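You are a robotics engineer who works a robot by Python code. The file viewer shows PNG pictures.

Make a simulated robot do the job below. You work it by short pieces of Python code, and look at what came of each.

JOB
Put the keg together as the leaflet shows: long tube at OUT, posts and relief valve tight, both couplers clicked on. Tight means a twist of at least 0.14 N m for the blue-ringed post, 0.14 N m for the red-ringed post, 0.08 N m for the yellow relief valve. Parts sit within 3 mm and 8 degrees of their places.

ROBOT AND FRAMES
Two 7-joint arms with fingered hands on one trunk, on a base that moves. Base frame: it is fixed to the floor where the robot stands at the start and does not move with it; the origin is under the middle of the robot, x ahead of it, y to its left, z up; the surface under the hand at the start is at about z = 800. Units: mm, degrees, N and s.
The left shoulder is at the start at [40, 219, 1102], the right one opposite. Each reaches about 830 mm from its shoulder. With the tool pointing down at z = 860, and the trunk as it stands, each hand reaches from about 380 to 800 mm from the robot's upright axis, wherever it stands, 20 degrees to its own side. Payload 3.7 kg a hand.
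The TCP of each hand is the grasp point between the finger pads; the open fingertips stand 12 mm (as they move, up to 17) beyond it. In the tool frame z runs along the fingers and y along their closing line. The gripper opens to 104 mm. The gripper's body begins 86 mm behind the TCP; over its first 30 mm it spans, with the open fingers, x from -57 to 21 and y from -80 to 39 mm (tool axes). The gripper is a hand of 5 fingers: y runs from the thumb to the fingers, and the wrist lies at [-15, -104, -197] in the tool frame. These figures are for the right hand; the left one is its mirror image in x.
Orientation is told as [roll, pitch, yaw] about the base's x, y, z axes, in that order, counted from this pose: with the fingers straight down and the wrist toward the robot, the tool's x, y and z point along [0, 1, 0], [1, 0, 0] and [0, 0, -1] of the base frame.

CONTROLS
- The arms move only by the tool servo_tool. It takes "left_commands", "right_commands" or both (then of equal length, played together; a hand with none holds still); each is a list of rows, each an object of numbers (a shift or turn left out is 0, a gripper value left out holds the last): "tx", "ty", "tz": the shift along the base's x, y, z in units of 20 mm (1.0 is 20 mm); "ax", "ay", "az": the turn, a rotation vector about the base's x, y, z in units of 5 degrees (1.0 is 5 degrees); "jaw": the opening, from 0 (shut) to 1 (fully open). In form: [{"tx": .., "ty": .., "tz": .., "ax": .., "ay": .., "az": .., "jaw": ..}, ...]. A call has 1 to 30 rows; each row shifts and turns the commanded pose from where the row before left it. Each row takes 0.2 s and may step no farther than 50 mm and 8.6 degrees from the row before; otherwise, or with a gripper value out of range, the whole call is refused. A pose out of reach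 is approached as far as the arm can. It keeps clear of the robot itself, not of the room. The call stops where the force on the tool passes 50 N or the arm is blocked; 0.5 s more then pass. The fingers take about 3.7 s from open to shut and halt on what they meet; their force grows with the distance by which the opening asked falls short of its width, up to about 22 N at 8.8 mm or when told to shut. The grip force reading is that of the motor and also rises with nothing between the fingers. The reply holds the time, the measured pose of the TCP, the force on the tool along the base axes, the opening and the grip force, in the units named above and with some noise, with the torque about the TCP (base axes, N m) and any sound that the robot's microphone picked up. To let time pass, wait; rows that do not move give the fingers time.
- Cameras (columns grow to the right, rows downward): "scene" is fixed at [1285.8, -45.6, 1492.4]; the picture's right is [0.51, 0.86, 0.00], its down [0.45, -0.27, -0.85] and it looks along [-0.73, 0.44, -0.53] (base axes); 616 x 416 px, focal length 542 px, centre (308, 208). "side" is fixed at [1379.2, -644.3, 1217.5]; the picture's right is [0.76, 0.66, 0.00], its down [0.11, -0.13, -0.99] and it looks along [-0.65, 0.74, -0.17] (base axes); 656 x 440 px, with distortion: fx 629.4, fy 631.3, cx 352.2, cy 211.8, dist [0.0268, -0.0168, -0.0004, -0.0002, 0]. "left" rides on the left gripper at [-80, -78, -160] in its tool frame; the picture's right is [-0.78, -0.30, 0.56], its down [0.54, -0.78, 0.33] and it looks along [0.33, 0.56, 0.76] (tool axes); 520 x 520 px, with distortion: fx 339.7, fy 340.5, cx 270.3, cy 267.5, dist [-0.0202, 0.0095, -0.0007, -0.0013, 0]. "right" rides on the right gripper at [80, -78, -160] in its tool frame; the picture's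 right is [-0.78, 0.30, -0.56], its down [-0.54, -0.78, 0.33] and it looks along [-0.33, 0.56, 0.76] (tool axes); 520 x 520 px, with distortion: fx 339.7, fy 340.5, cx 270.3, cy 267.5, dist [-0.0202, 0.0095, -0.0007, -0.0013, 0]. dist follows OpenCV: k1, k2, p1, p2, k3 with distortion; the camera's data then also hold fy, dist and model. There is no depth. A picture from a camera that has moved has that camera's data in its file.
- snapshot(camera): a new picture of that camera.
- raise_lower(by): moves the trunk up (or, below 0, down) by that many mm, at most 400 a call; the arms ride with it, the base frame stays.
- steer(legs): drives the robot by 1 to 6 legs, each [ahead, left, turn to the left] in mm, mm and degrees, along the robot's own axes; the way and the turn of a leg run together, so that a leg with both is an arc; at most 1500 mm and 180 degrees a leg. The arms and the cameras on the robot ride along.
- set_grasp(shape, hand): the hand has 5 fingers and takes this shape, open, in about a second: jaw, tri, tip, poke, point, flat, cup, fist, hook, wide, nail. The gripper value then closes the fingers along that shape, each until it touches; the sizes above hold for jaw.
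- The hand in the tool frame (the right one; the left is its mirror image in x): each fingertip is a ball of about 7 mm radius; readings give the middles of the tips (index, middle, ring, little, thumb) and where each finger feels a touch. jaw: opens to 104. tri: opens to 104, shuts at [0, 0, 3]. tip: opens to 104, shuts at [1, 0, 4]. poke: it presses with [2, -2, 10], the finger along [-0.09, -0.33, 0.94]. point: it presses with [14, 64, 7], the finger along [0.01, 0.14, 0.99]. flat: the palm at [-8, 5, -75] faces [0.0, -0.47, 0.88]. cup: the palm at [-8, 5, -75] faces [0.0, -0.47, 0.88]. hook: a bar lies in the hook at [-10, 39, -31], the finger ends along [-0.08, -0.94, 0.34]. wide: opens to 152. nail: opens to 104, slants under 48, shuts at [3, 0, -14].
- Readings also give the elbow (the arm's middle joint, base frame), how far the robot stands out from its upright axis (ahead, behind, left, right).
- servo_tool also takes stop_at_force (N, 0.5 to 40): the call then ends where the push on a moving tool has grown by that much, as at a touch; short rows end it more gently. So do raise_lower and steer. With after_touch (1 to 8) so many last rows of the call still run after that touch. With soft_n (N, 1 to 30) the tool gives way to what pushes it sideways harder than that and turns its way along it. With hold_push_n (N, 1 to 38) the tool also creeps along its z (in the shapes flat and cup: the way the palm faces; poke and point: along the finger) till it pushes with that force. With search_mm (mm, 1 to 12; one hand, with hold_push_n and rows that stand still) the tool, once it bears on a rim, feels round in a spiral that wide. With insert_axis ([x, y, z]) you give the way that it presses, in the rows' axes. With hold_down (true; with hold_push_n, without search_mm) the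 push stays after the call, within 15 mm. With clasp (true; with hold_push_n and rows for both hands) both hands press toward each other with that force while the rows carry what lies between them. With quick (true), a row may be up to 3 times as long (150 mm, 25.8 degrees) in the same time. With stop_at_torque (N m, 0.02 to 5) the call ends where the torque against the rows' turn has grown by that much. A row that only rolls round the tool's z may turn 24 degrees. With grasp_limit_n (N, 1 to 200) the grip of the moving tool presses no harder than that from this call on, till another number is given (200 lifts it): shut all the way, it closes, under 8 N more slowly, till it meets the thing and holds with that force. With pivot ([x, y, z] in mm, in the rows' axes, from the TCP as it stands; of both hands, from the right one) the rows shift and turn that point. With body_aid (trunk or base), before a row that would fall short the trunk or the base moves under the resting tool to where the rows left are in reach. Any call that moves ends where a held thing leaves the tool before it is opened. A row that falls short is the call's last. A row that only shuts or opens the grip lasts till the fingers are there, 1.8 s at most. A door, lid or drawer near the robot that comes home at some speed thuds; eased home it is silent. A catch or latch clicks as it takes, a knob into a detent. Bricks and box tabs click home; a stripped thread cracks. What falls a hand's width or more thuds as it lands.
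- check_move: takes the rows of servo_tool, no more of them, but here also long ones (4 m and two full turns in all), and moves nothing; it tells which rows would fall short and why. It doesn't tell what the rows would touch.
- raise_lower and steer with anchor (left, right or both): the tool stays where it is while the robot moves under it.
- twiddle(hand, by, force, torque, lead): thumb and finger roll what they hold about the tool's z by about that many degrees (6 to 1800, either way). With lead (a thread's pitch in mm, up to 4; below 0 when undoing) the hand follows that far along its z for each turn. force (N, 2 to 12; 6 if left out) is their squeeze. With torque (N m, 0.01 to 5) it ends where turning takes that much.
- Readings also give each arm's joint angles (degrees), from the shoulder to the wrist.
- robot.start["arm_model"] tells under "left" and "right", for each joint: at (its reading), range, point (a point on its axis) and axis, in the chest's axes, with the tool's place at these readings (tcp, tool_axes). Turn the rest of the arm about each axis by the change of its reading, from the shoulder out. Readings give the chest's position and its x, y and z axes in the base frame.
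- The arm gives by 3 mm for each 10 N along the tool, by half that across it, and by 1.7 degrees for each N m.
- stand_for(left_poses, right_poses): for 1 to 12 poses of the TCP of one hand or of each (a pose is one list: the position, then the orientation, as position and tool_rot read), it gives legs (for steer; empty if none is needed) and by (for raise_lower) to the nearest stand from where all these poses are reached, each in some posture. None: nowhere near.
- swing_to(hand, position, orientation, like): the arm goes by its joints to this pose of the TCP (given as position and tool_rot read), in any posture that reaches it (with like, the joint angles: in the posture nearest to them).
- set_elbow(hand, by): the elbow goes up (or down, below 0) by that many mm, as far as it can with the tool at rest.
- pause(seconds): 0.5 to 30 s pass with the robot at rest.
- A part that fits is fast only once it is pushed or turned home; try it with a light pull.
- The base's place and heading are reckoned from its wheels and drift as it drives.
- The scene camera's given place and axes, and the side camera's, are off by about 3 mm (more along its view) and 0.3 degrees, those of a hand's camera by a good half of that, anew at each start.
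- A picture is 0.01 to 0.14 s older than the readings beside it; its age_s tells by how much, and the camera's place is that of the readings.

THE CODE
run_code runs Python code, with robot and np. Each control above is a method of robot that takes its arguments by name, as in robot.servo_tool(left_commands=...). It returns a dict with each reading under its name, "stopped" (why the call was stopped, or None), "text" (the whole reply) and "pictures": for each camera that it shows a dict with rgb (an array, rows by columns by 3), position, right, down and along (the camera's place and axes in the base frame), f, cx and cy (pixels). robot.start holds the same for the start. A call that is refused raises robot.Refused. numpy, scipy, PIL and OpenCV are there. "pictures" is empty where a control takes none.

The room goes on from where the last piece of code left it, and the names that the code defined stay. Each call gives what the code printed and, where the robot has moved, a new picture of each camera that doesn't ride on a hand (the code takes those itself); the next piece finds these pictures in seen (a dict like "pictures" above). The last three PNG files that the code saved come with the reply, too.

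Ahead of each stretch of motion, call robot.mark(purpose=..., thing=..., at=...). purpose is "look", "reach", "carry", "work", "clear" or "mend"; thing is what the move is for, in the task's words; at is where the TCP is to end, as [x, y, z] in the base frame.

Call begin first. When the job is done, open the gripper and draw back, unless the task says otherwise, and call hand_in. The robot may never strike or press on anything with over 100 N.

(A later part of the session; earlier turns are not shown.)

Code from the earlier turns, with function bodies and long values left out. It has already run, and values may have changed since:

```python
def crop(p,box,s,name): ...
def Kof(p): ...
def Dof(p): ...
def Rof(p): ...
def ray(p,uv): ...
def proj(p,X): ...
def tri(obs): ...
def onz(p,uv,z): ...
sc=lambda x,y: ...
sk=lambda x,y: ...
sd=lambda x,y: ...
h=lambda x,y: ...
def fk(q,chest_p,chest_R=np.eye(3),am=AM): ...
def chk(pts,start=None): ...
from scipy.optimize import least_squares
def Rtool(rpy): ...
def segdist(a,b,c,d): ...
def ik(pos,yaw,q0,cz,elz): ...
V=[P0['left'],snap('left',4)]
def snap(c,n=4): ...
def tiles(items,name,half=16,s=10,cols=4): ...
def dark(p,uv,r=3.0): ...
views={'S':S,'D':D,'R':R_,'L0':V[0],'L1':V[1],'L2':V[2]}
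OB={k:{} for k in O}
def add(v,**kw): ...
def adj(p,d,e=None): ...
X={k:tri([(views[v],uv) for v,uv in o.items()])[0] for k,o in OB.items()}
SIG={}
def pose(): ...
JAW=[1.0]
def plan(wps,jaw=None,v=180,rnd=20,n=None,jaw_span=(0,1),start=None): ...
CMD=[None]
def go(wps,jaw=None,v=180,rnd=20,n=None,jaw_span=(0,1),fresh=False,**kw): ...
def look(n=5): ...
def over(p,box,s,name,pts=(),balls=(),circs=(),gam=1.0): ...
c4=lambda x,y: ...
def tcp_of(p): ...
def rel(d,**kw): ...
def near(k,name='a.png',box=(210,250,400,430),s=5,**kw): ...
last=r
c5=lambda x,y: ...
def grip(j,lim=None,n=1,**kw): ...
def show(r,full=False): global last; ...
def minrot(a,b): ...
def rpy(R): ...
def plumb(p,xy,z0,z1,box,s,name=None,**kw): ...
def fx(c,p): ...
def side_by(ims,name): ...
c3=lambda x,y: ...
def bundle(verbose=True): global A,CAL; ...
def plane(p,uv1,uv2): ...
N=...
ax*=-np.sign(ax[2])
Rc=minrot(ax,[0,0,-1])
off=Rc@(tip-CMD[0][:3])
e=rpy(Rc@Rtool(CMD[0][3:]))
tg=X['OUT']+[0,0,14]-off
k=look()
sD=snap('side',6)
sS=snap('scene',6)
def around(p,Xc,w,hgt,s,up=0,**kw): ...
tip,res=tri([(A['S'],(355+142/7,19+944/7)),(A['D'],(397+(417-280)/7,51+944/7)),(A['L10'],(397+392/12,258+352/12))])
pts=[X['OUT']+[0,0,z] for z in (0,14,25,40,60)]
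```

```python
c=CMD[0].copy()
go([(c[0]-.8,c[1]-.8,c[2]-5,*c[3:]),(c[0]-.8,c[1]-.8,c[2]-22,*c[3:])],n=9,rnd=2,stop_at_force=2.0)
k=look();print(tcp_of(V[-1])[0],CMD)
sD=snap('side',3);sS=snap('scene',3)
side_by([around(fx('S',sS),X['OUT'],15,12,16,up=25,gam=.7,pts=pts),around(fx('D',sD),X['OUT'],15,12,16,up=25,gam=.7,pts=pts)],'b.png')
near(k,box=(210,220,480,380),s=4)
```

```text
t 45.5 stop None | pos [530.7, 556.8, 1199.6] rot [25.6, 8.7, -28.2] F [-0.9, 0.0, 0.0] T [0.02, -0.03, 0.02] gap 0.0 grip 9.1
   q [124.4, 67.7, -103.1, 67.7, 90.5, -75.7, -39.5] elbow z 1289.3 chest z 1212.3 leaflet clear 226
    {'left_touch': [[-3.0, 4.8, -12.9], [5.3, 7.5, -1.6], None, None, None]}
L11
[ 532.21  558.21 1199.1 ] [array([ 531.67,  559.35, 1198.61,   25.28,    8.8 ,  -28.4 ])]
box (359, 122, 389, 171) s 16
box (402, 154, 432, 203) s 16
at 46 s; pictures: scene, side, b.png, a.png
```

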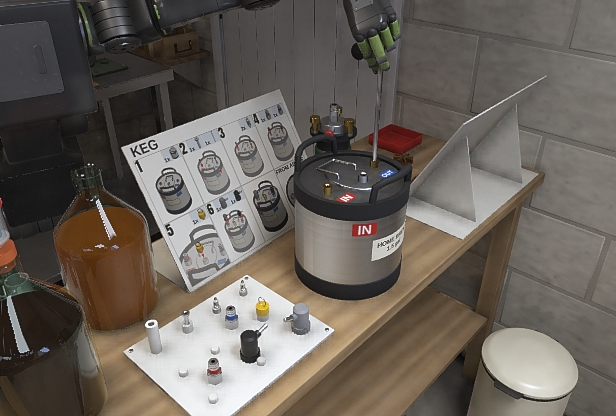

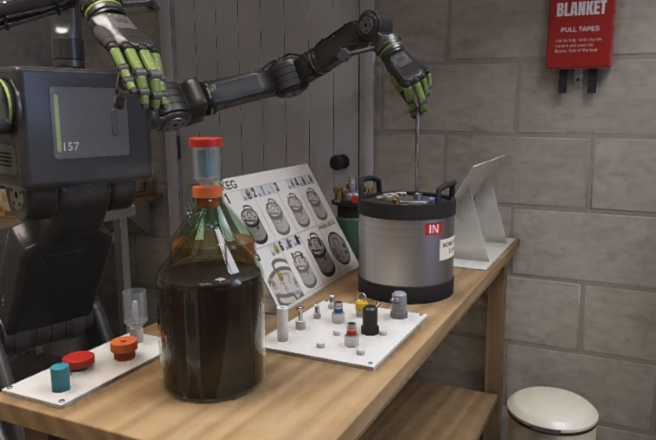

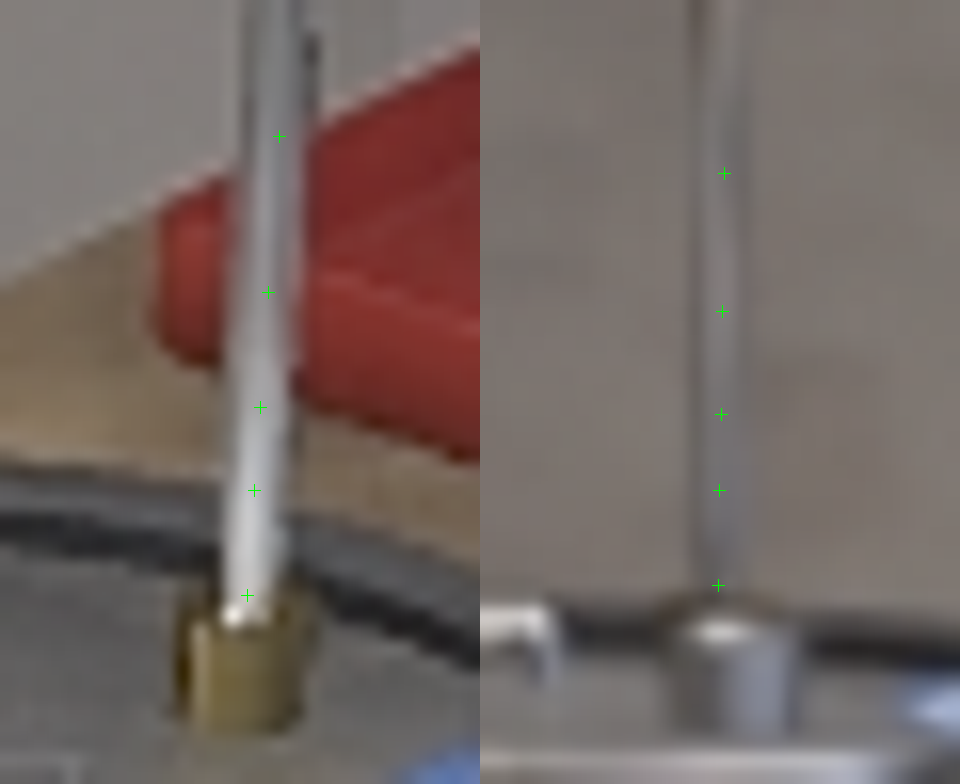

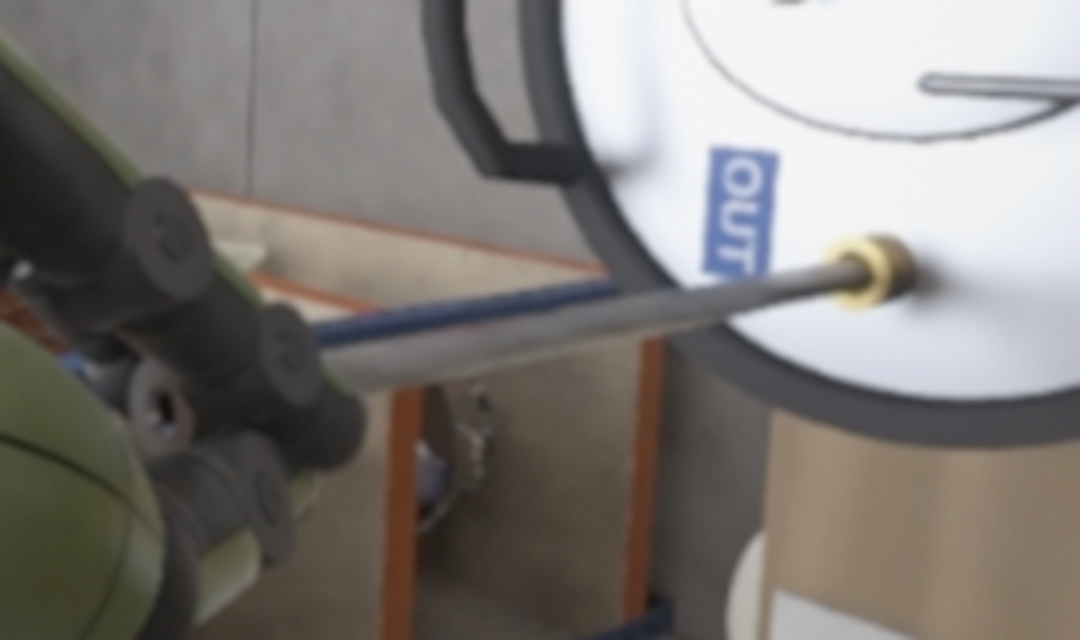

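```python
c=CMD[0].copy()
robot.mark(purpose='carry',thing='long tube',at=[c[0],c[1],1031])
go([(c[0],c[1],1031,*c[3:])],n=28,stop_at_force=4.0)
k=look();print(tcp_of(V[-1])[0],CMD)
sD=snap('side',3);sS=snap('scene',3)
side_by([around(fx('S',sS),X['OUT'],25,12,10,up=45,gam=.7),around(fx('D',sD),X['OUT'],25,12,10,up=45,gam=.7)],'b.png')
near(k)
```

```text
t 53.9 stop None | pos [531.4, 557.7, 1032.7] rot [25.6, 8.7, -28.1] F [1.9, 0.3, -1.2] T [-0.01, -0.01, 0.01] gap 0.0 grip 5.7
   q [111.0, 75.5, -113.2, 79.2, 88.0, -52.0, -33.3] elbow z 1240.4 chest z 1211.8 leaflet clear 171
    {'left_touch': [[-2.6, 4.3, -12.6], [4.7, 7.2, -1.0], None, None, None]}
L12
[ 531.62  559.14 1032.61] [array([ 531.67,  559.35, 1031.  ,   25.28,    8.8 ,  -28.4 ])]
box (349, 102, 399, 171) s 10
box (392, 134, 442, 203) s 10
at 54 s; pictures: scene, side, b.png, a.png
```

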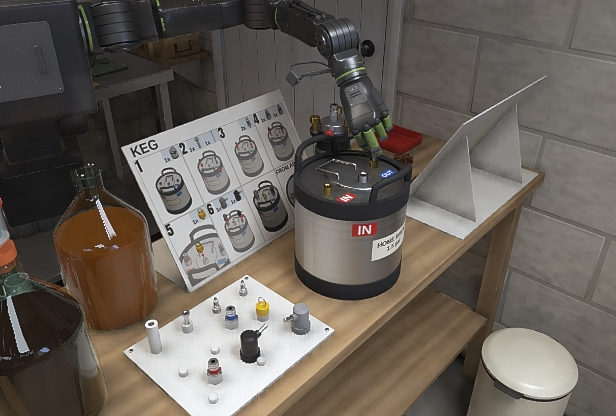

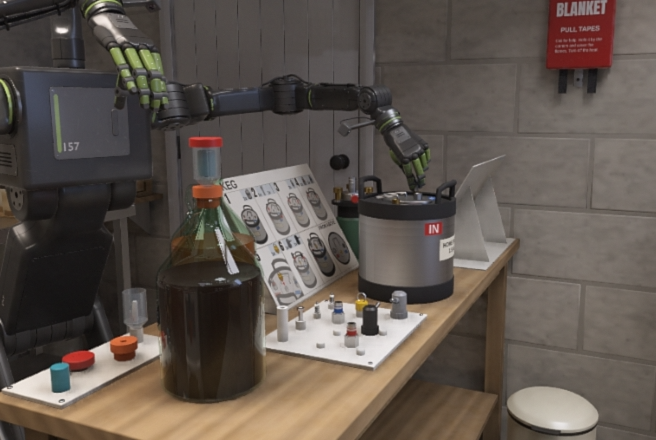

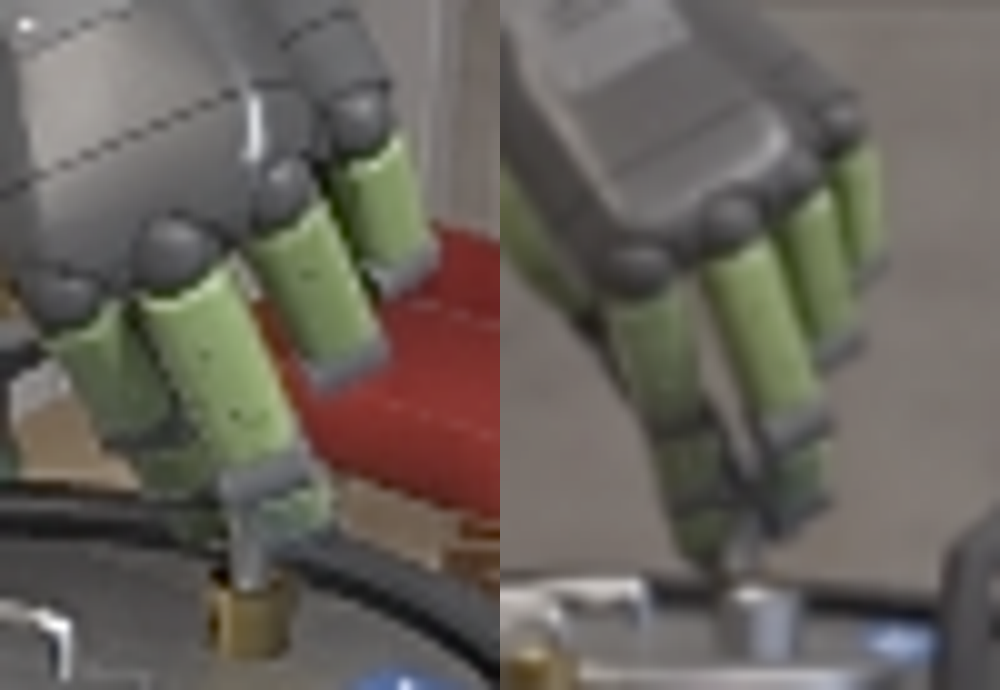

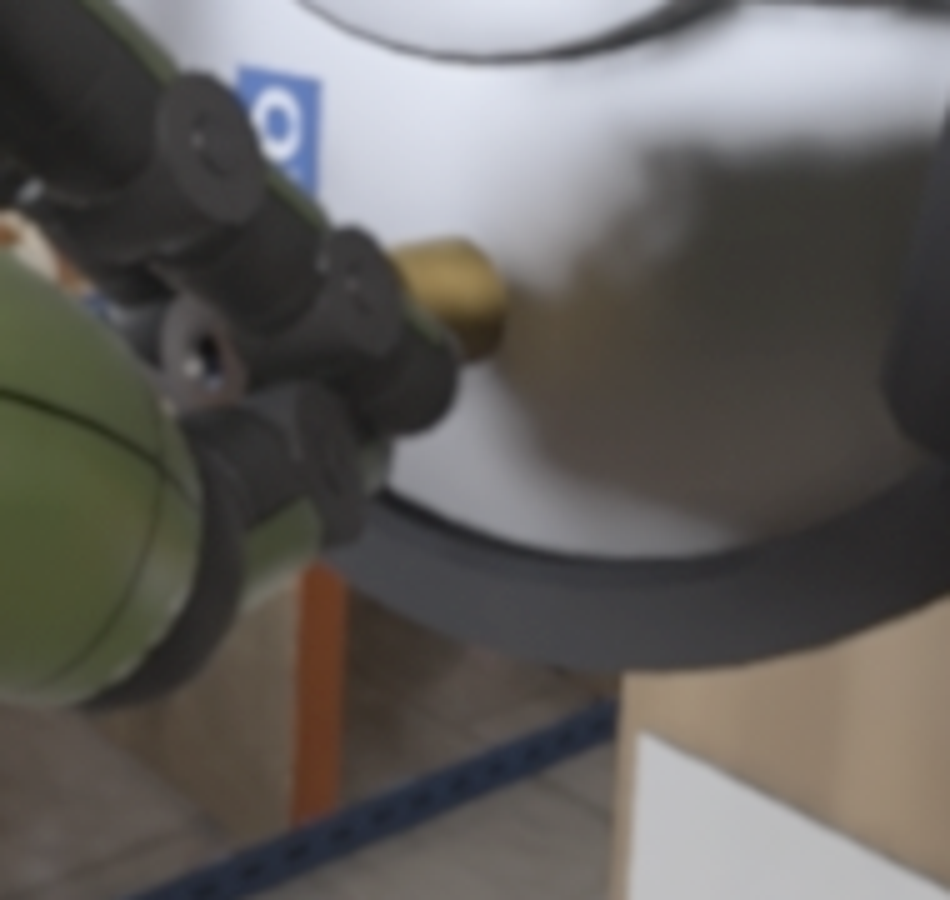

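```python
robot.mark(purpose='clear',thing='long tube',at=[532,559,1031])
r=robot.servo_tool(left_commands=[dict(jaw=j) for j in (0.06,0.14,0.22,0.3,0.4)]);JAW[0]=.4;show(r);print(last['left_fingertips'])
k=look()
sD=snap('side',3);sS=snap('scene',3)
side_by([around(fx('S',sS),X['OUT'],25,12,10,up=45,gam=.7),around(fx('D',sD),X['OUT'],25,12,10,up=45,gam=.7)],'b.png')
near(k,pts=[X['OUT']])
```

```text
t 57.3 stop None | pos [530.6, 557.5, 1032.2] rot [25.5, 9.0, -28.4] F [0.9, 0.2, -0.2] T [0.02, -0.01, -0.01] gap 41.2 grip 0.1
   q [111.0, 75.2, -113.1, 78.9, 88.3, -52.5, -33.6] elbow z 1238.5 chest z 1211.9 leaflet clear 173
    {'left_mean force': [-3.55, 3.03, 1.82]}
[[-8.0, 27.7, 4.6], [9.0, 28.6, 3.5], [24.5, -7.1, -55.0], [36.1, -8.1, -62.2], [0.3, -29.4, 3.2]]
L13
box (349, 102, 399, 171) s 10
box (392, 134, 442, 203) s 10
at 58 s; pictures: scene, side, b.png, a.png
```

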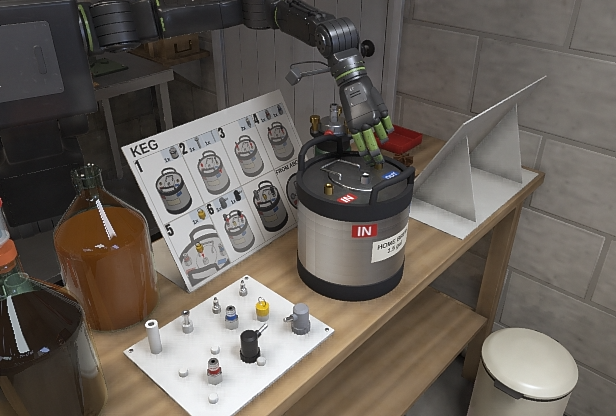

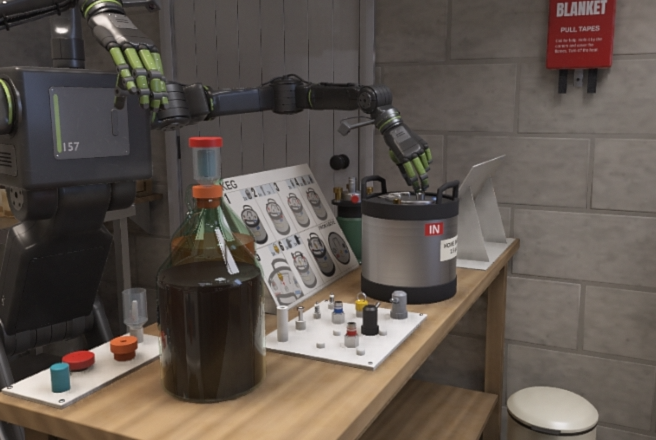

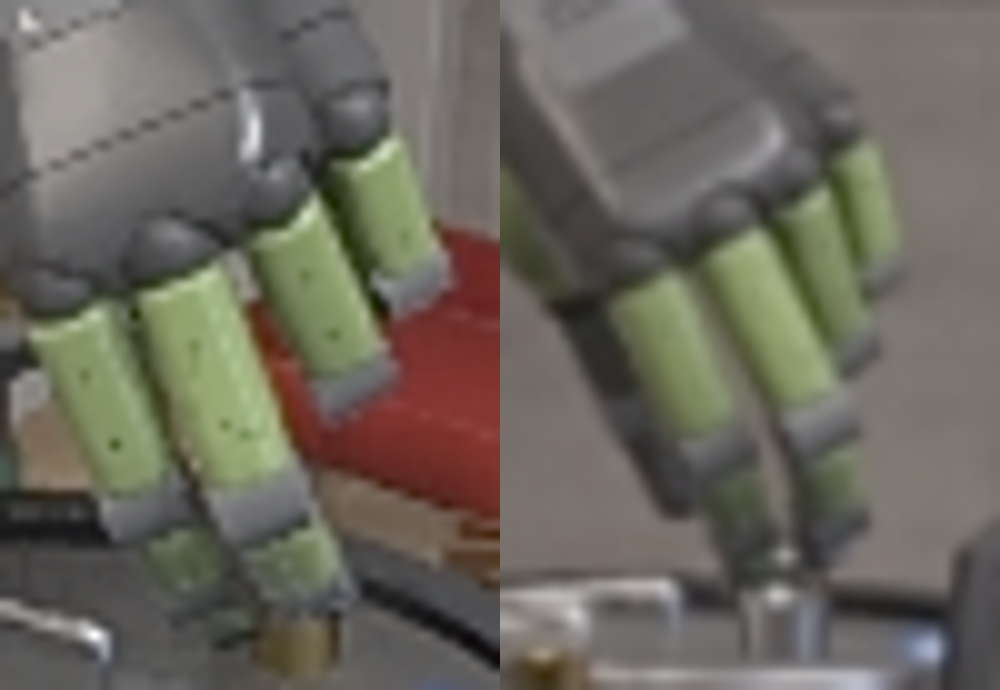

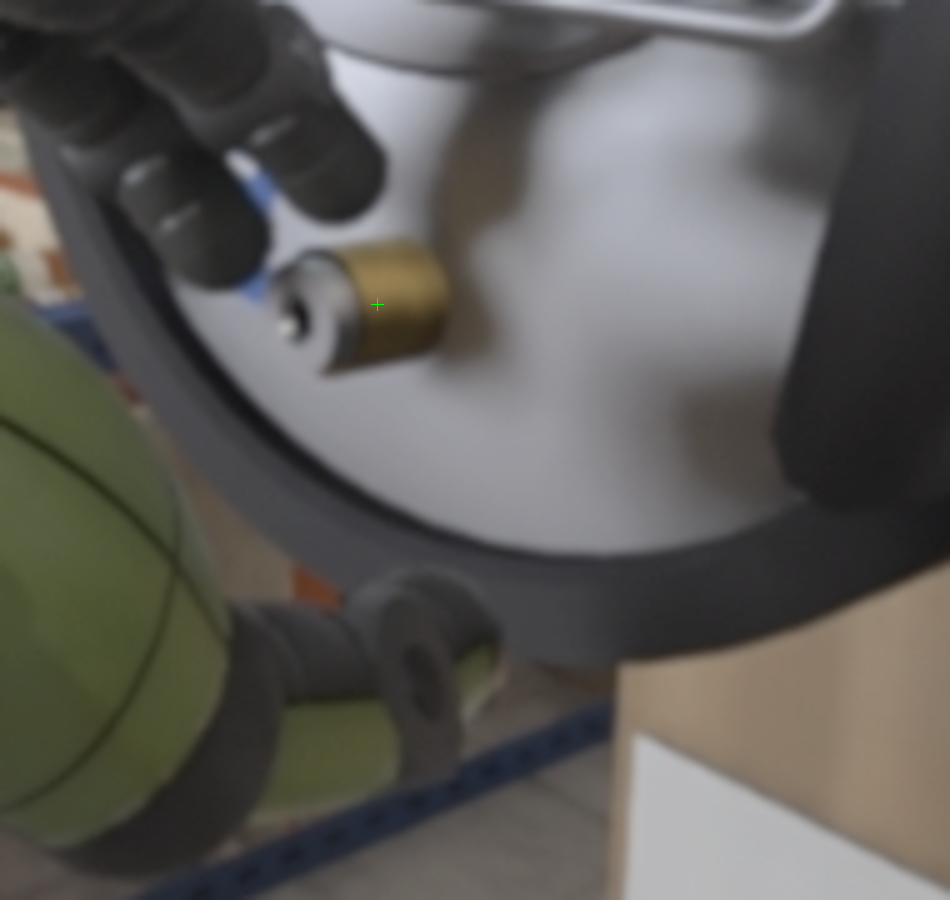

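```python
CMD[0][:3]+=[0.5,-1.2,1.05]
c=CMD[0].copy()
robot.mark(purpose='reach',thing='short tube',at=[576,136,838])
go([(c[0],c[1]-10,1095,*c[3:]),(560,400,1110,0,0,-35)],v=160,rnd=40)
show(robot.set_grasp(shape='tip',hand='left'));JAW[0]=1
k=look();print(tcp_of(V[-1])[0],CMD)
sD=snap('side',4);sS=snap('scene',4)
crop(V[-1],(200,200,520,520),3,'a.png');crop(sS,(280,120,430,250),7,'b.png')
```

```text
t 61.0 stop None | pos [559.3, 399.6, 1111.0] rot [0.3, 0.0, -35.1] F [0.4, 0.2, 0.3] T [-0.01, 0.04, -0.02] gap 41.2 grip 0.1
   q [111.2, 63.7, -103.1, 73.2, 113.8, -65.0, -28.7] elbow z 1265.0 chest z 1212.5 leaflet clear 201
t 61.9 stop None | pos [559.3, 399.4, 1110.7] rot [0.3, 0.0, -35.1] F [0.1, 0.4, -0.6] T [0.0, 0.0, 0.03] gap 97.5 grip 0.1
   q [111.1, 63.7, -103.1, 73.3, 113.7, -64.9, -28.6] elbow z 1265.0 chest z 1212.5 leaflet clear 201
L14
[ 558.65  398.85 1110.21] [array([ 560.,  400., 1110.,    0.,    0.,  -35.])]
at 67 s; pictures: scene, side, a.png, b.png
```

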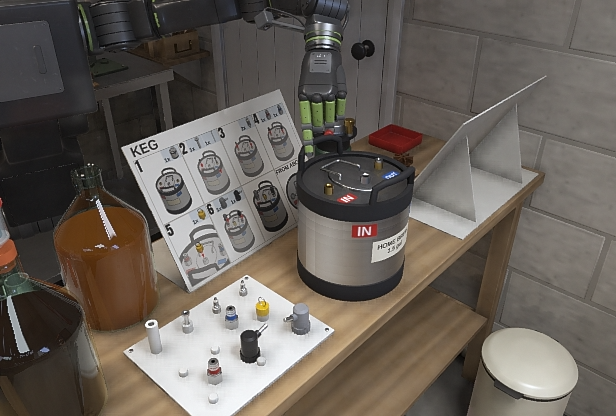

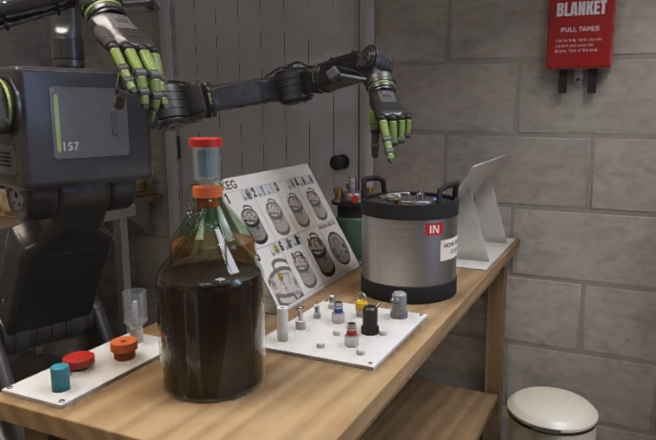

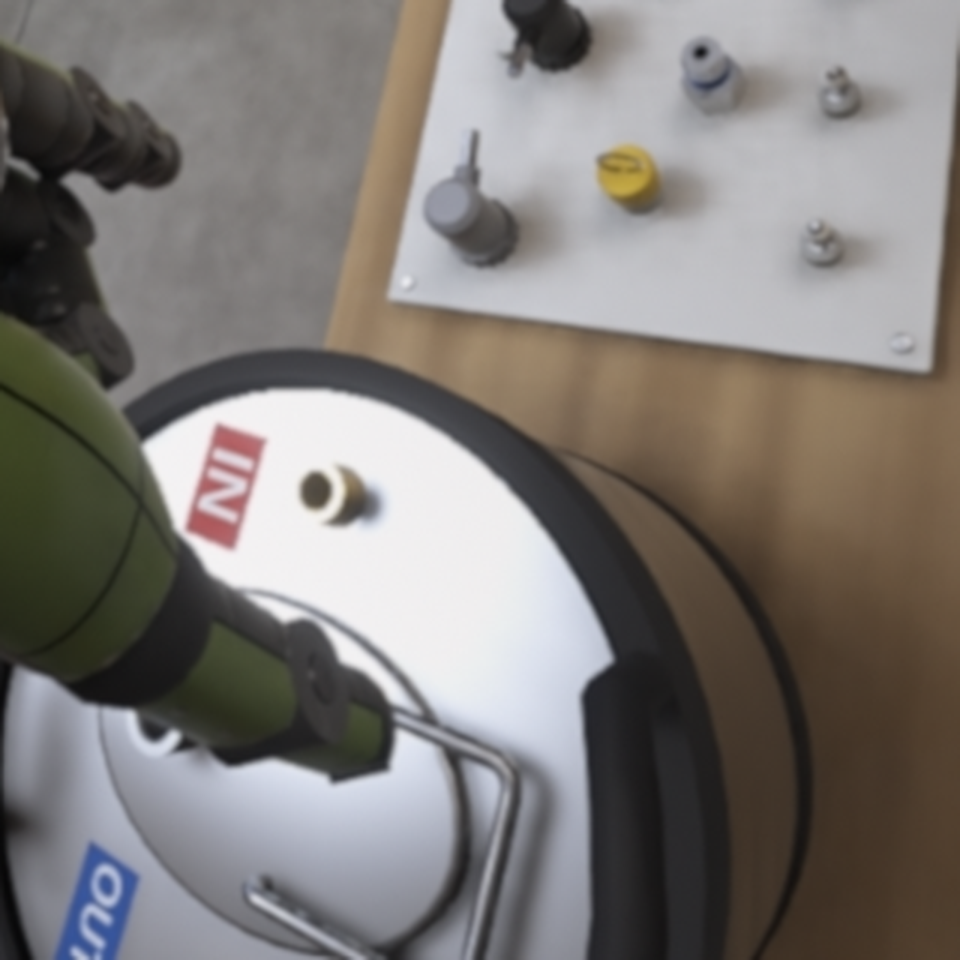

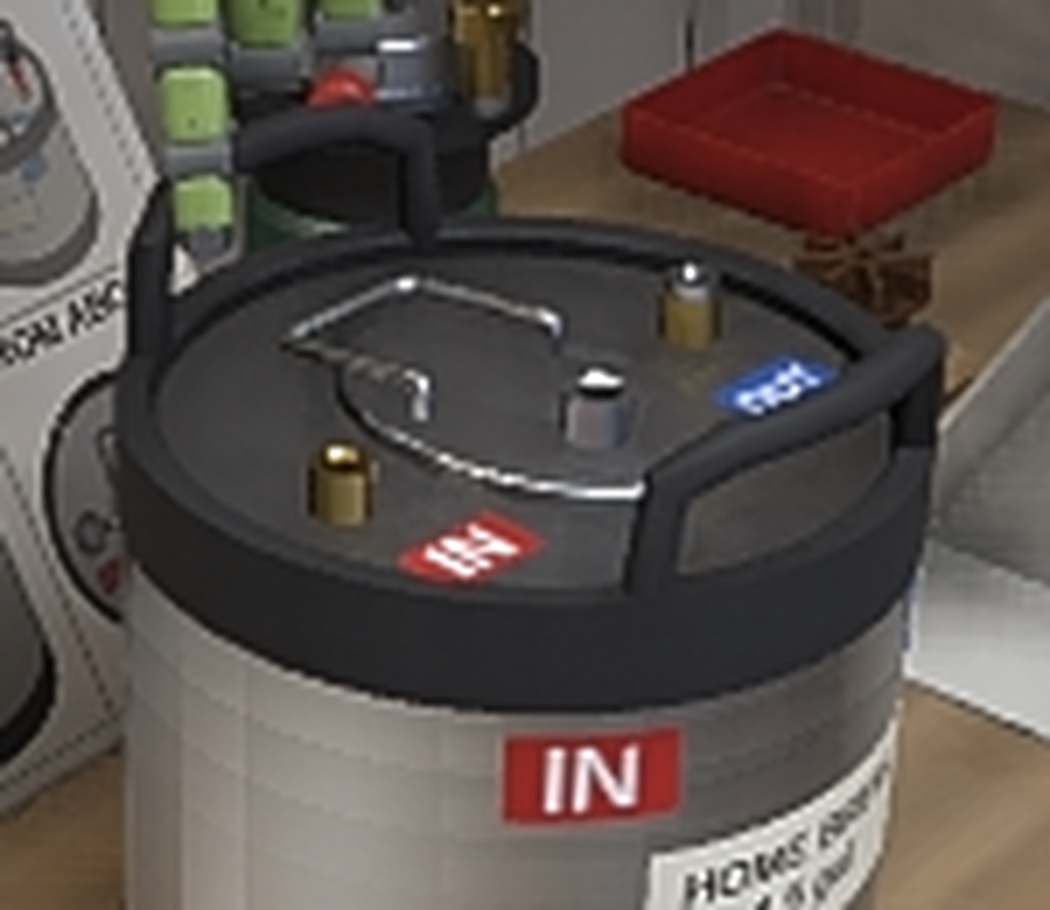

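```python
c3=lambda x,y:(200+x/3,200+y/3)
add('L14',blue=dark(V[14],c3(702,52),2.5),pop1=c3(834,72),pop2=c3(815,227),yel=c3(625,169),grey=c3(449,203),trayscrew=c3(408,283),trayscrew2=c3(902,343),IN2=c3(316,490))
add('S',IN2=(280+339/7,120+457/7))
bundle(['IN2','short','pop1','pop2','blue','yel','grey'])
print('PRV',onz(A['S'],(280+597/7,120+380/7),1023),'OUT',onz(A['L13'],c5(297,316),1021.5))
go([(575,230,1085,-55),(576,150,980,-62)],v=170,rnd=60,jaw=0.22)
```

```text
[ 0.99 -0.02  0.17 -0.07  0.05  0.06] {'L9': array([-0.64, -0.21,  0.29]), 'L10': array([-0.21,  0.33, -0.02]), 'L14': array([ 0.53,  0.19, -0.06])}
short [575.51 136.18 848.29] {'S': 0.4, 'D': 0.3, 'L0': 0.1, 'L2': 0.2, 'L1': 0.2, 'L3': 0.2}
pop1 [556.88 198.22 839.99] {'S': 0.1, 'D': 0.2, 'L0': 0.1, 'L2': 0.2, 'L1': 0.5, 'L14': 0.4}
pop2 [538.22 261.19 839.44] {'S': 0.1, 'D': 0.2, 'L0': 0.1, 'L1': 0.1, 'L14': 0.1}
blue [605.43 207.16 847.91] {'S': 0.1, 'D': 0.2, 'L0': 0.0, 'L1': 0.4, 'L3': 0.1, 'L14': 0.3}
yel [615.73 262.5  838.37] {'S': 0.4, 'D': 0.5, 'L0': 0.4, 'L2': 0.6, 'L1': 0.3, 'L9': 0.5, 'L14': 0.0}
grey [674.83 307.91 855.47] {'S': 0.4, 'D': 0.9, 'L0': 0.6, 'L2': 1.2, 'L1': 0.5, 'L9': 0.1, 'L14': 0.3}
IN2 [ 581.68  420.94 1019.29] {'L14': 0.1, 'S': 0.1}
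PRV [ 587.49  496.98 1023.  ] OUT [ 551.85  560.47 1021.5 ]
t 73.0 stop None | pos [575.2, 149.1, 979.4] rot [0.2, -0.1, -61.8] F [0.7, 0.5, 0.5] T [0.03, 0.0, 0.0] gap 21.7 grip 0.0
   q [94.2, 40.3, -103.3, 78.9, 114.5, -47.0, -33.1] elbow z 1228.5 chest z 1212.3 leaflet clear 160
at 73 s; pictures: scene, side
```

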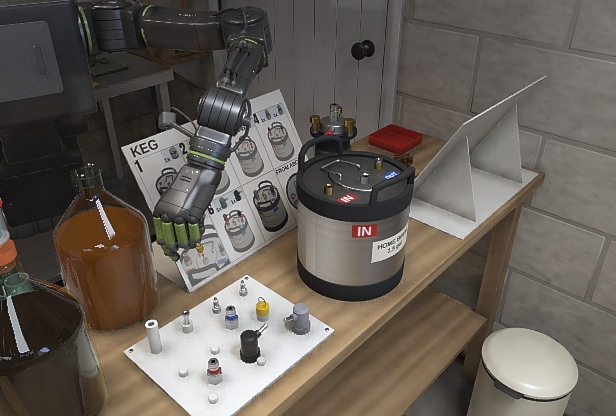

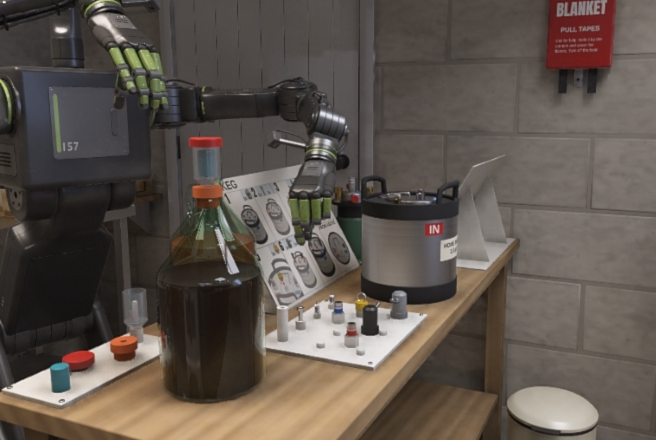

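```python
go([(576.3,136.7,905,-62),(576.3,136.7,866,-62)],v=100,rnd=20)
k=look();t,Rt=tcp_of(V[-1]);print(t,CMD,last['left_fingertips'])
def intool(k,uv,z):
    t,Rt=tcp_of(views[k]);x=onz(adj(views[k],CAL['L']),uv,z);return x,Rt.T@(x-t)
uv=dark(V[-1],proj(A[k],X['short'])[0],6);print(uv,intool(k,uv,X['short'][2]))
near(k,box=(210,260,420,520),s=4,pts=[X['short'],X['pop1'],X['blue']])
sD=snap('side',4);sS=snap('scene',4)
side_by([around(fx('S',sS),X['short'],25,22,10,up=35,gam=.7),around(fx('D',sD),X['short'],25,22,10,up=35,gam=.7,pts=[t+Rt@V[-1]['tips'][i] for i in (0,4)]+[X['short']])],'b.png')
```

```text
t 75.1 stop None | pos [576.2, 136.0, 865.5] rot [0.2, -0.1, -61.8] F [1.0, 0.1, 1.1] T [0.01, -0.03, -0.01] gap 21.7 grip 0.0
   q [81.8, 35.6, -104.3, 72.3, 112.8, -37.4, -38.8] elbow z 1167.0 chest z 1209.1 leaflet clear 108
L15
[577.36 136.11 866.05] [array([576.3, 136.7, 866. ,   0. ,   0. , -62. ])] [[0.2, 18.6, 4.2], [8.9, -4.4, -46.9], [24.5, -7.1, -55.0], [36.1, -8.1, -62.2], [0.1, -19.1, 3.1]]
[293.27 336.18] (array([576.22, 135.94, 848.29]), array([-1.18, -0.41, 17.75]))
box (161, 255, 211, 334) s 10
box (276, 250, 326, 329) s 10
at 75 s; pictures: scene, side, a.png, b.png
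```

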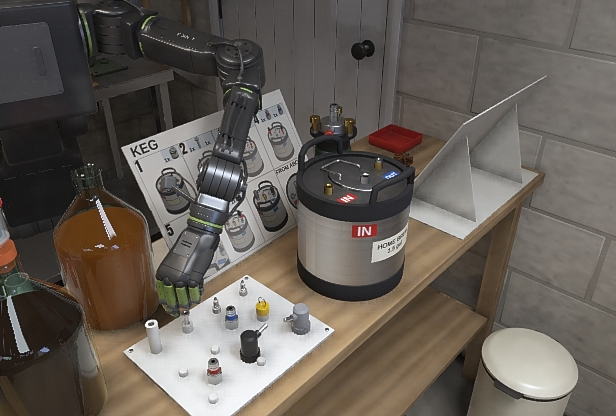

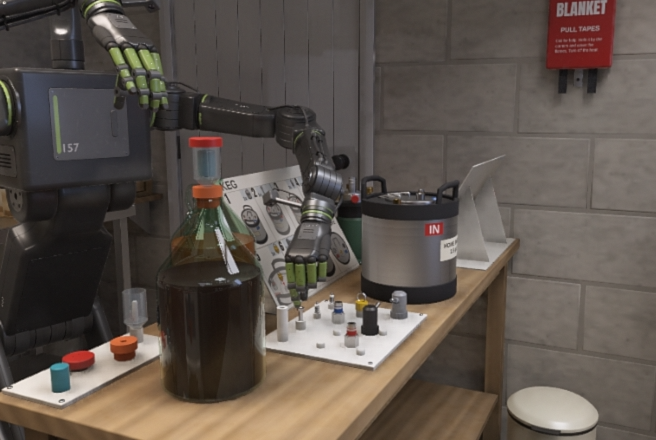

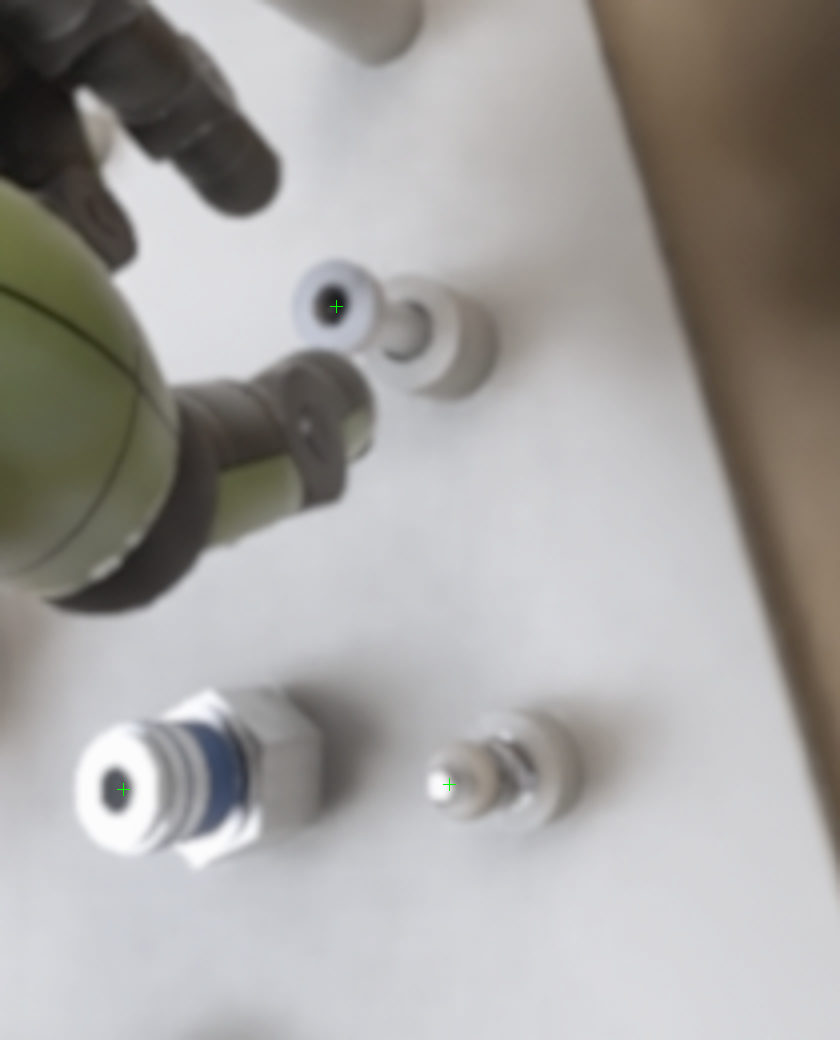

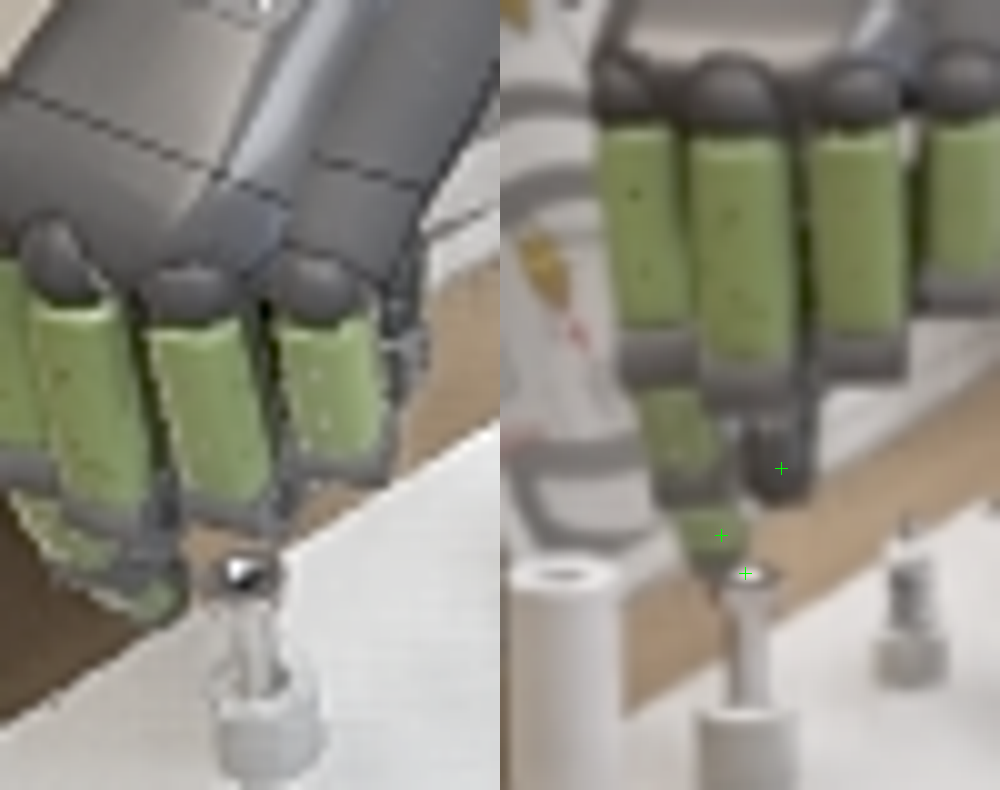

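```python
add('L15',short=uv,blue=dark(V[15],(210+116/4,260+789/4),7),pop1=(210+440/4,260+786/4))
rel([-0.2,-0.1,-29],n=6)
k=look(3);t,Rt=tcp_of(V[-1]);print(t,CMD)
near(k,box=(230,280,340,380),s=9,pts=[X['short']],circs=[(X['short'],7.3)])
sD=snap('side',4)
side_by([around(fx('D',sD),X['short'],25,22,14,up=15,gam=.7,pts=[t+Rt@V[-1]['tips'][i] for i in (0,4)]+[X['short']])],'b.png')
```

```text
t 76.6 stop None | pos [576.1, 136.7, 836.4] rot [0.2, -0.1, -61.8] F [-0.4, -0.4, 0.2] T [0.01, 0.03, -0.01] gap 21.7 grip 0.2
   q [78.3, 33.8, -104.6, 68.8, 114.3, -35.1, -42.5] elbow z 1149.6 chest z 1212.1 leaflet clear 96
L16
[577.13 136.09 835.81] [array([576.1, 136.6, 837. ,   0. ,   0. , -62. ])]
box (276, 270, 326, 329) s 14
at 77 s; pictures: scene, side, a.png, b.png
```

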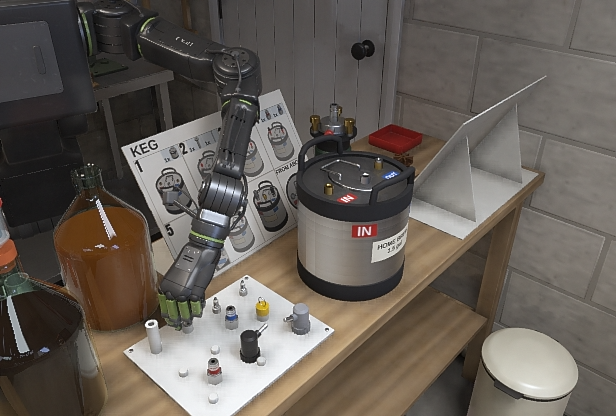

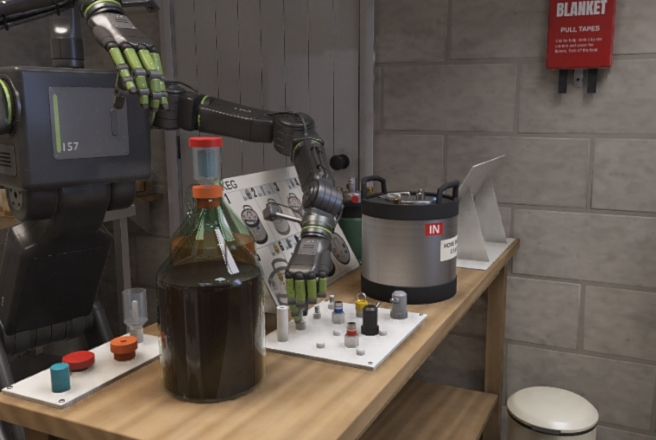

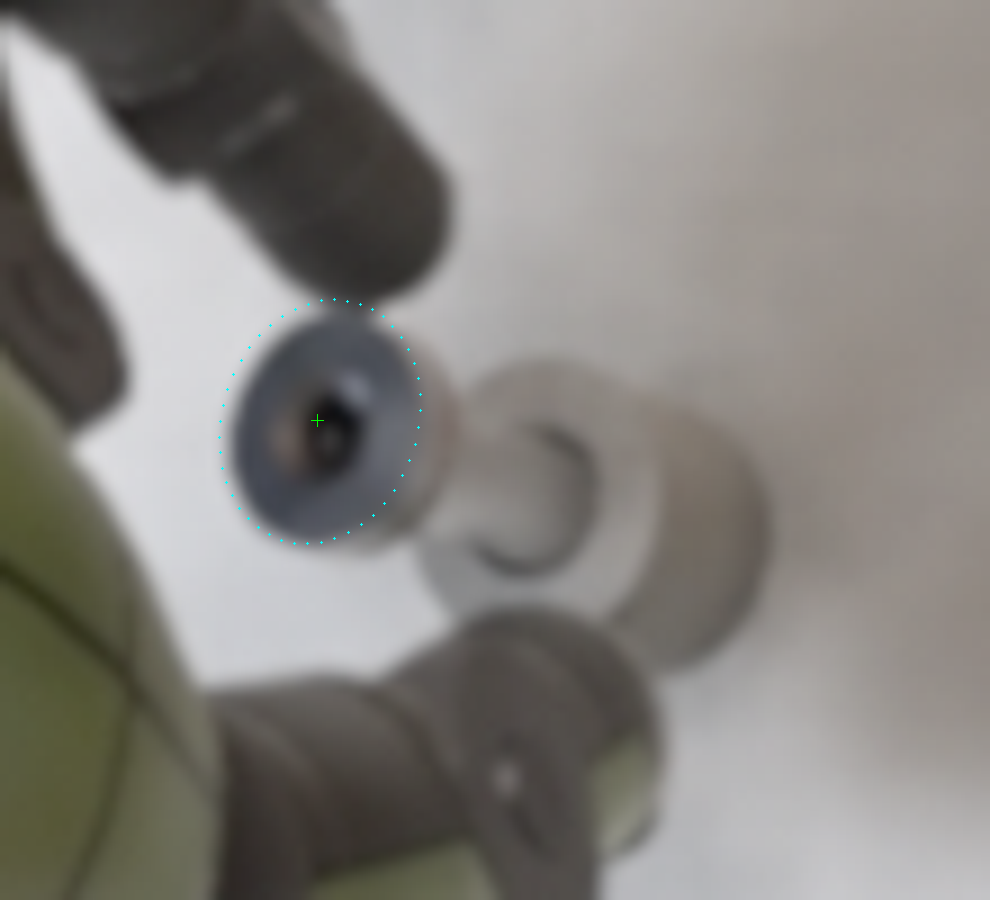

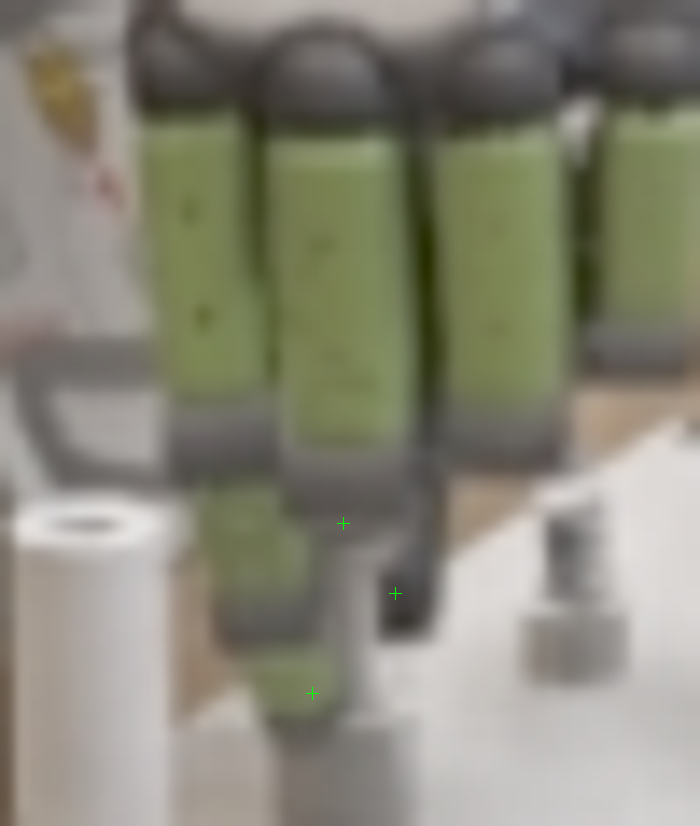

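```python
print(intool(k,(266.4,328),X['short'][2]-0.6))
grip(0.0,5,n=2)
k=look(3);near(k,box=(230,280,340,380),s=9,pts=[X['short']])
```

```text
(array([575.14, 136.77, 847.69]), array([ -1.39,  -1.5 , -11.89]))
t 78.3 stop None | pos [575.6, 137.1, 836.1] rot [0.2, -0.1, -61.8] F [-0.4, 1.1, -0.8] T [0.04, 0.01, 0.01] gap 0.6 grip 4.9
   q [78.3, 33.9, -104.6, 68.9, 114.2, -35.1, -42.4] elbow z 1151.0 chest z 1212.1 leaflet clear 96
    {'left_mean force': [-0.05, -0.06, 0.24], 'left_touch': [[-0.4, 5.3, 2.8], None, None, None, [0.1, -2.9, 2.8]]}
   tips [[-1.6, 9.3, 5.2], [9.1, -3.0, -54.3], [-0.6, -8.7, 3.4]]
L17
at 78 s; pictures: scene, side, a.png
```

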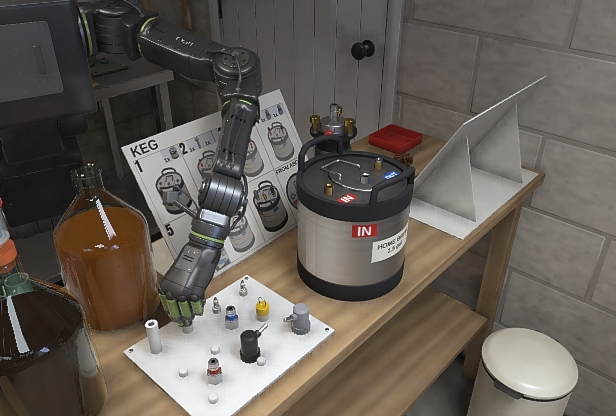

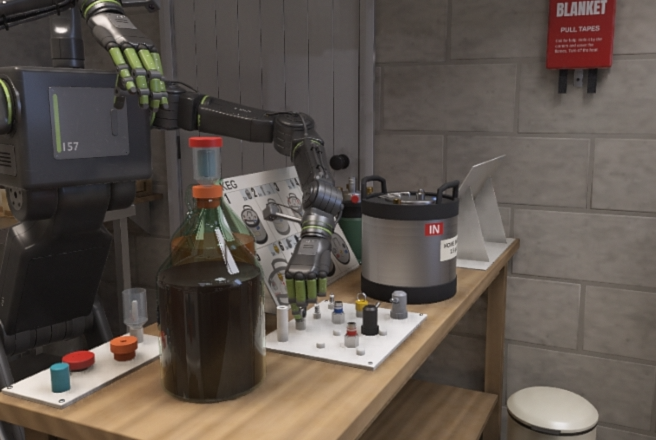

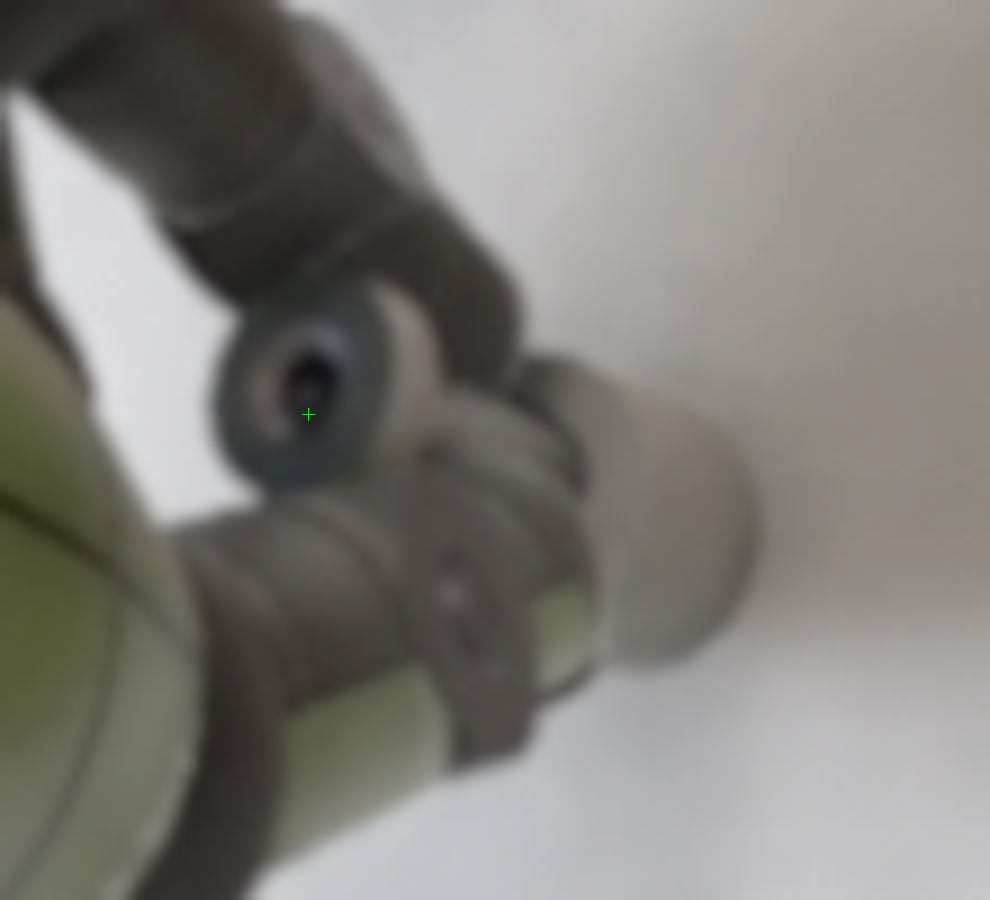

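```python
robot.mark(purpose='carry',thing='short tube',at=[582,421,1030])
rel([0,0,35],n=7)
k=look(3);near(k,box=(230,280,340,380),s=9);print(last['left_fingertips'])
t,Rt=tcp_of(V[-1])
sD=snap('side',4);sS=snap('scene',4)
side_by([around(fx('S',sS),t,20,25,12,up=0,gam=.7,pts=[t,t-[0,0,25]]),around(fx('D',sD),t,20,25,12,up=0,gam=.7,pts=[t,t-[0,0,25]])],'b.png')
```

```text
t 80.1 stop None | pos [575.0, 137.0, 872.3] rot [0.2, -0.1, -61.8] F [-0.1, 0.3, -1.1] T [0.0, 0.0, 0.01] gap 0.3 grip 5.2
   q [82.2, 35.8, -104.4, 72.7, 112.7, -37.6, -38.5] elbow z 1172.2 chest z 1212.1 leaflet clear 113
    {'left_touch': [[-0.5, 4.1, 2.6], None, None, None, [0.0, -3.8, 3.1]]}
L18
[[-1.1, 8.5, 5.0], [9.5, -1.5, -57.3], [24.8, -6.6, -64.8], [36.6, -6.0, -69.2], [-0.6, -8.7, 3.4]]
box (164, 277, 204, 327) s 12
box (281, 270, 321, 320) s 12
at 80 s; pictures: scene, side, a.png, b.png
```

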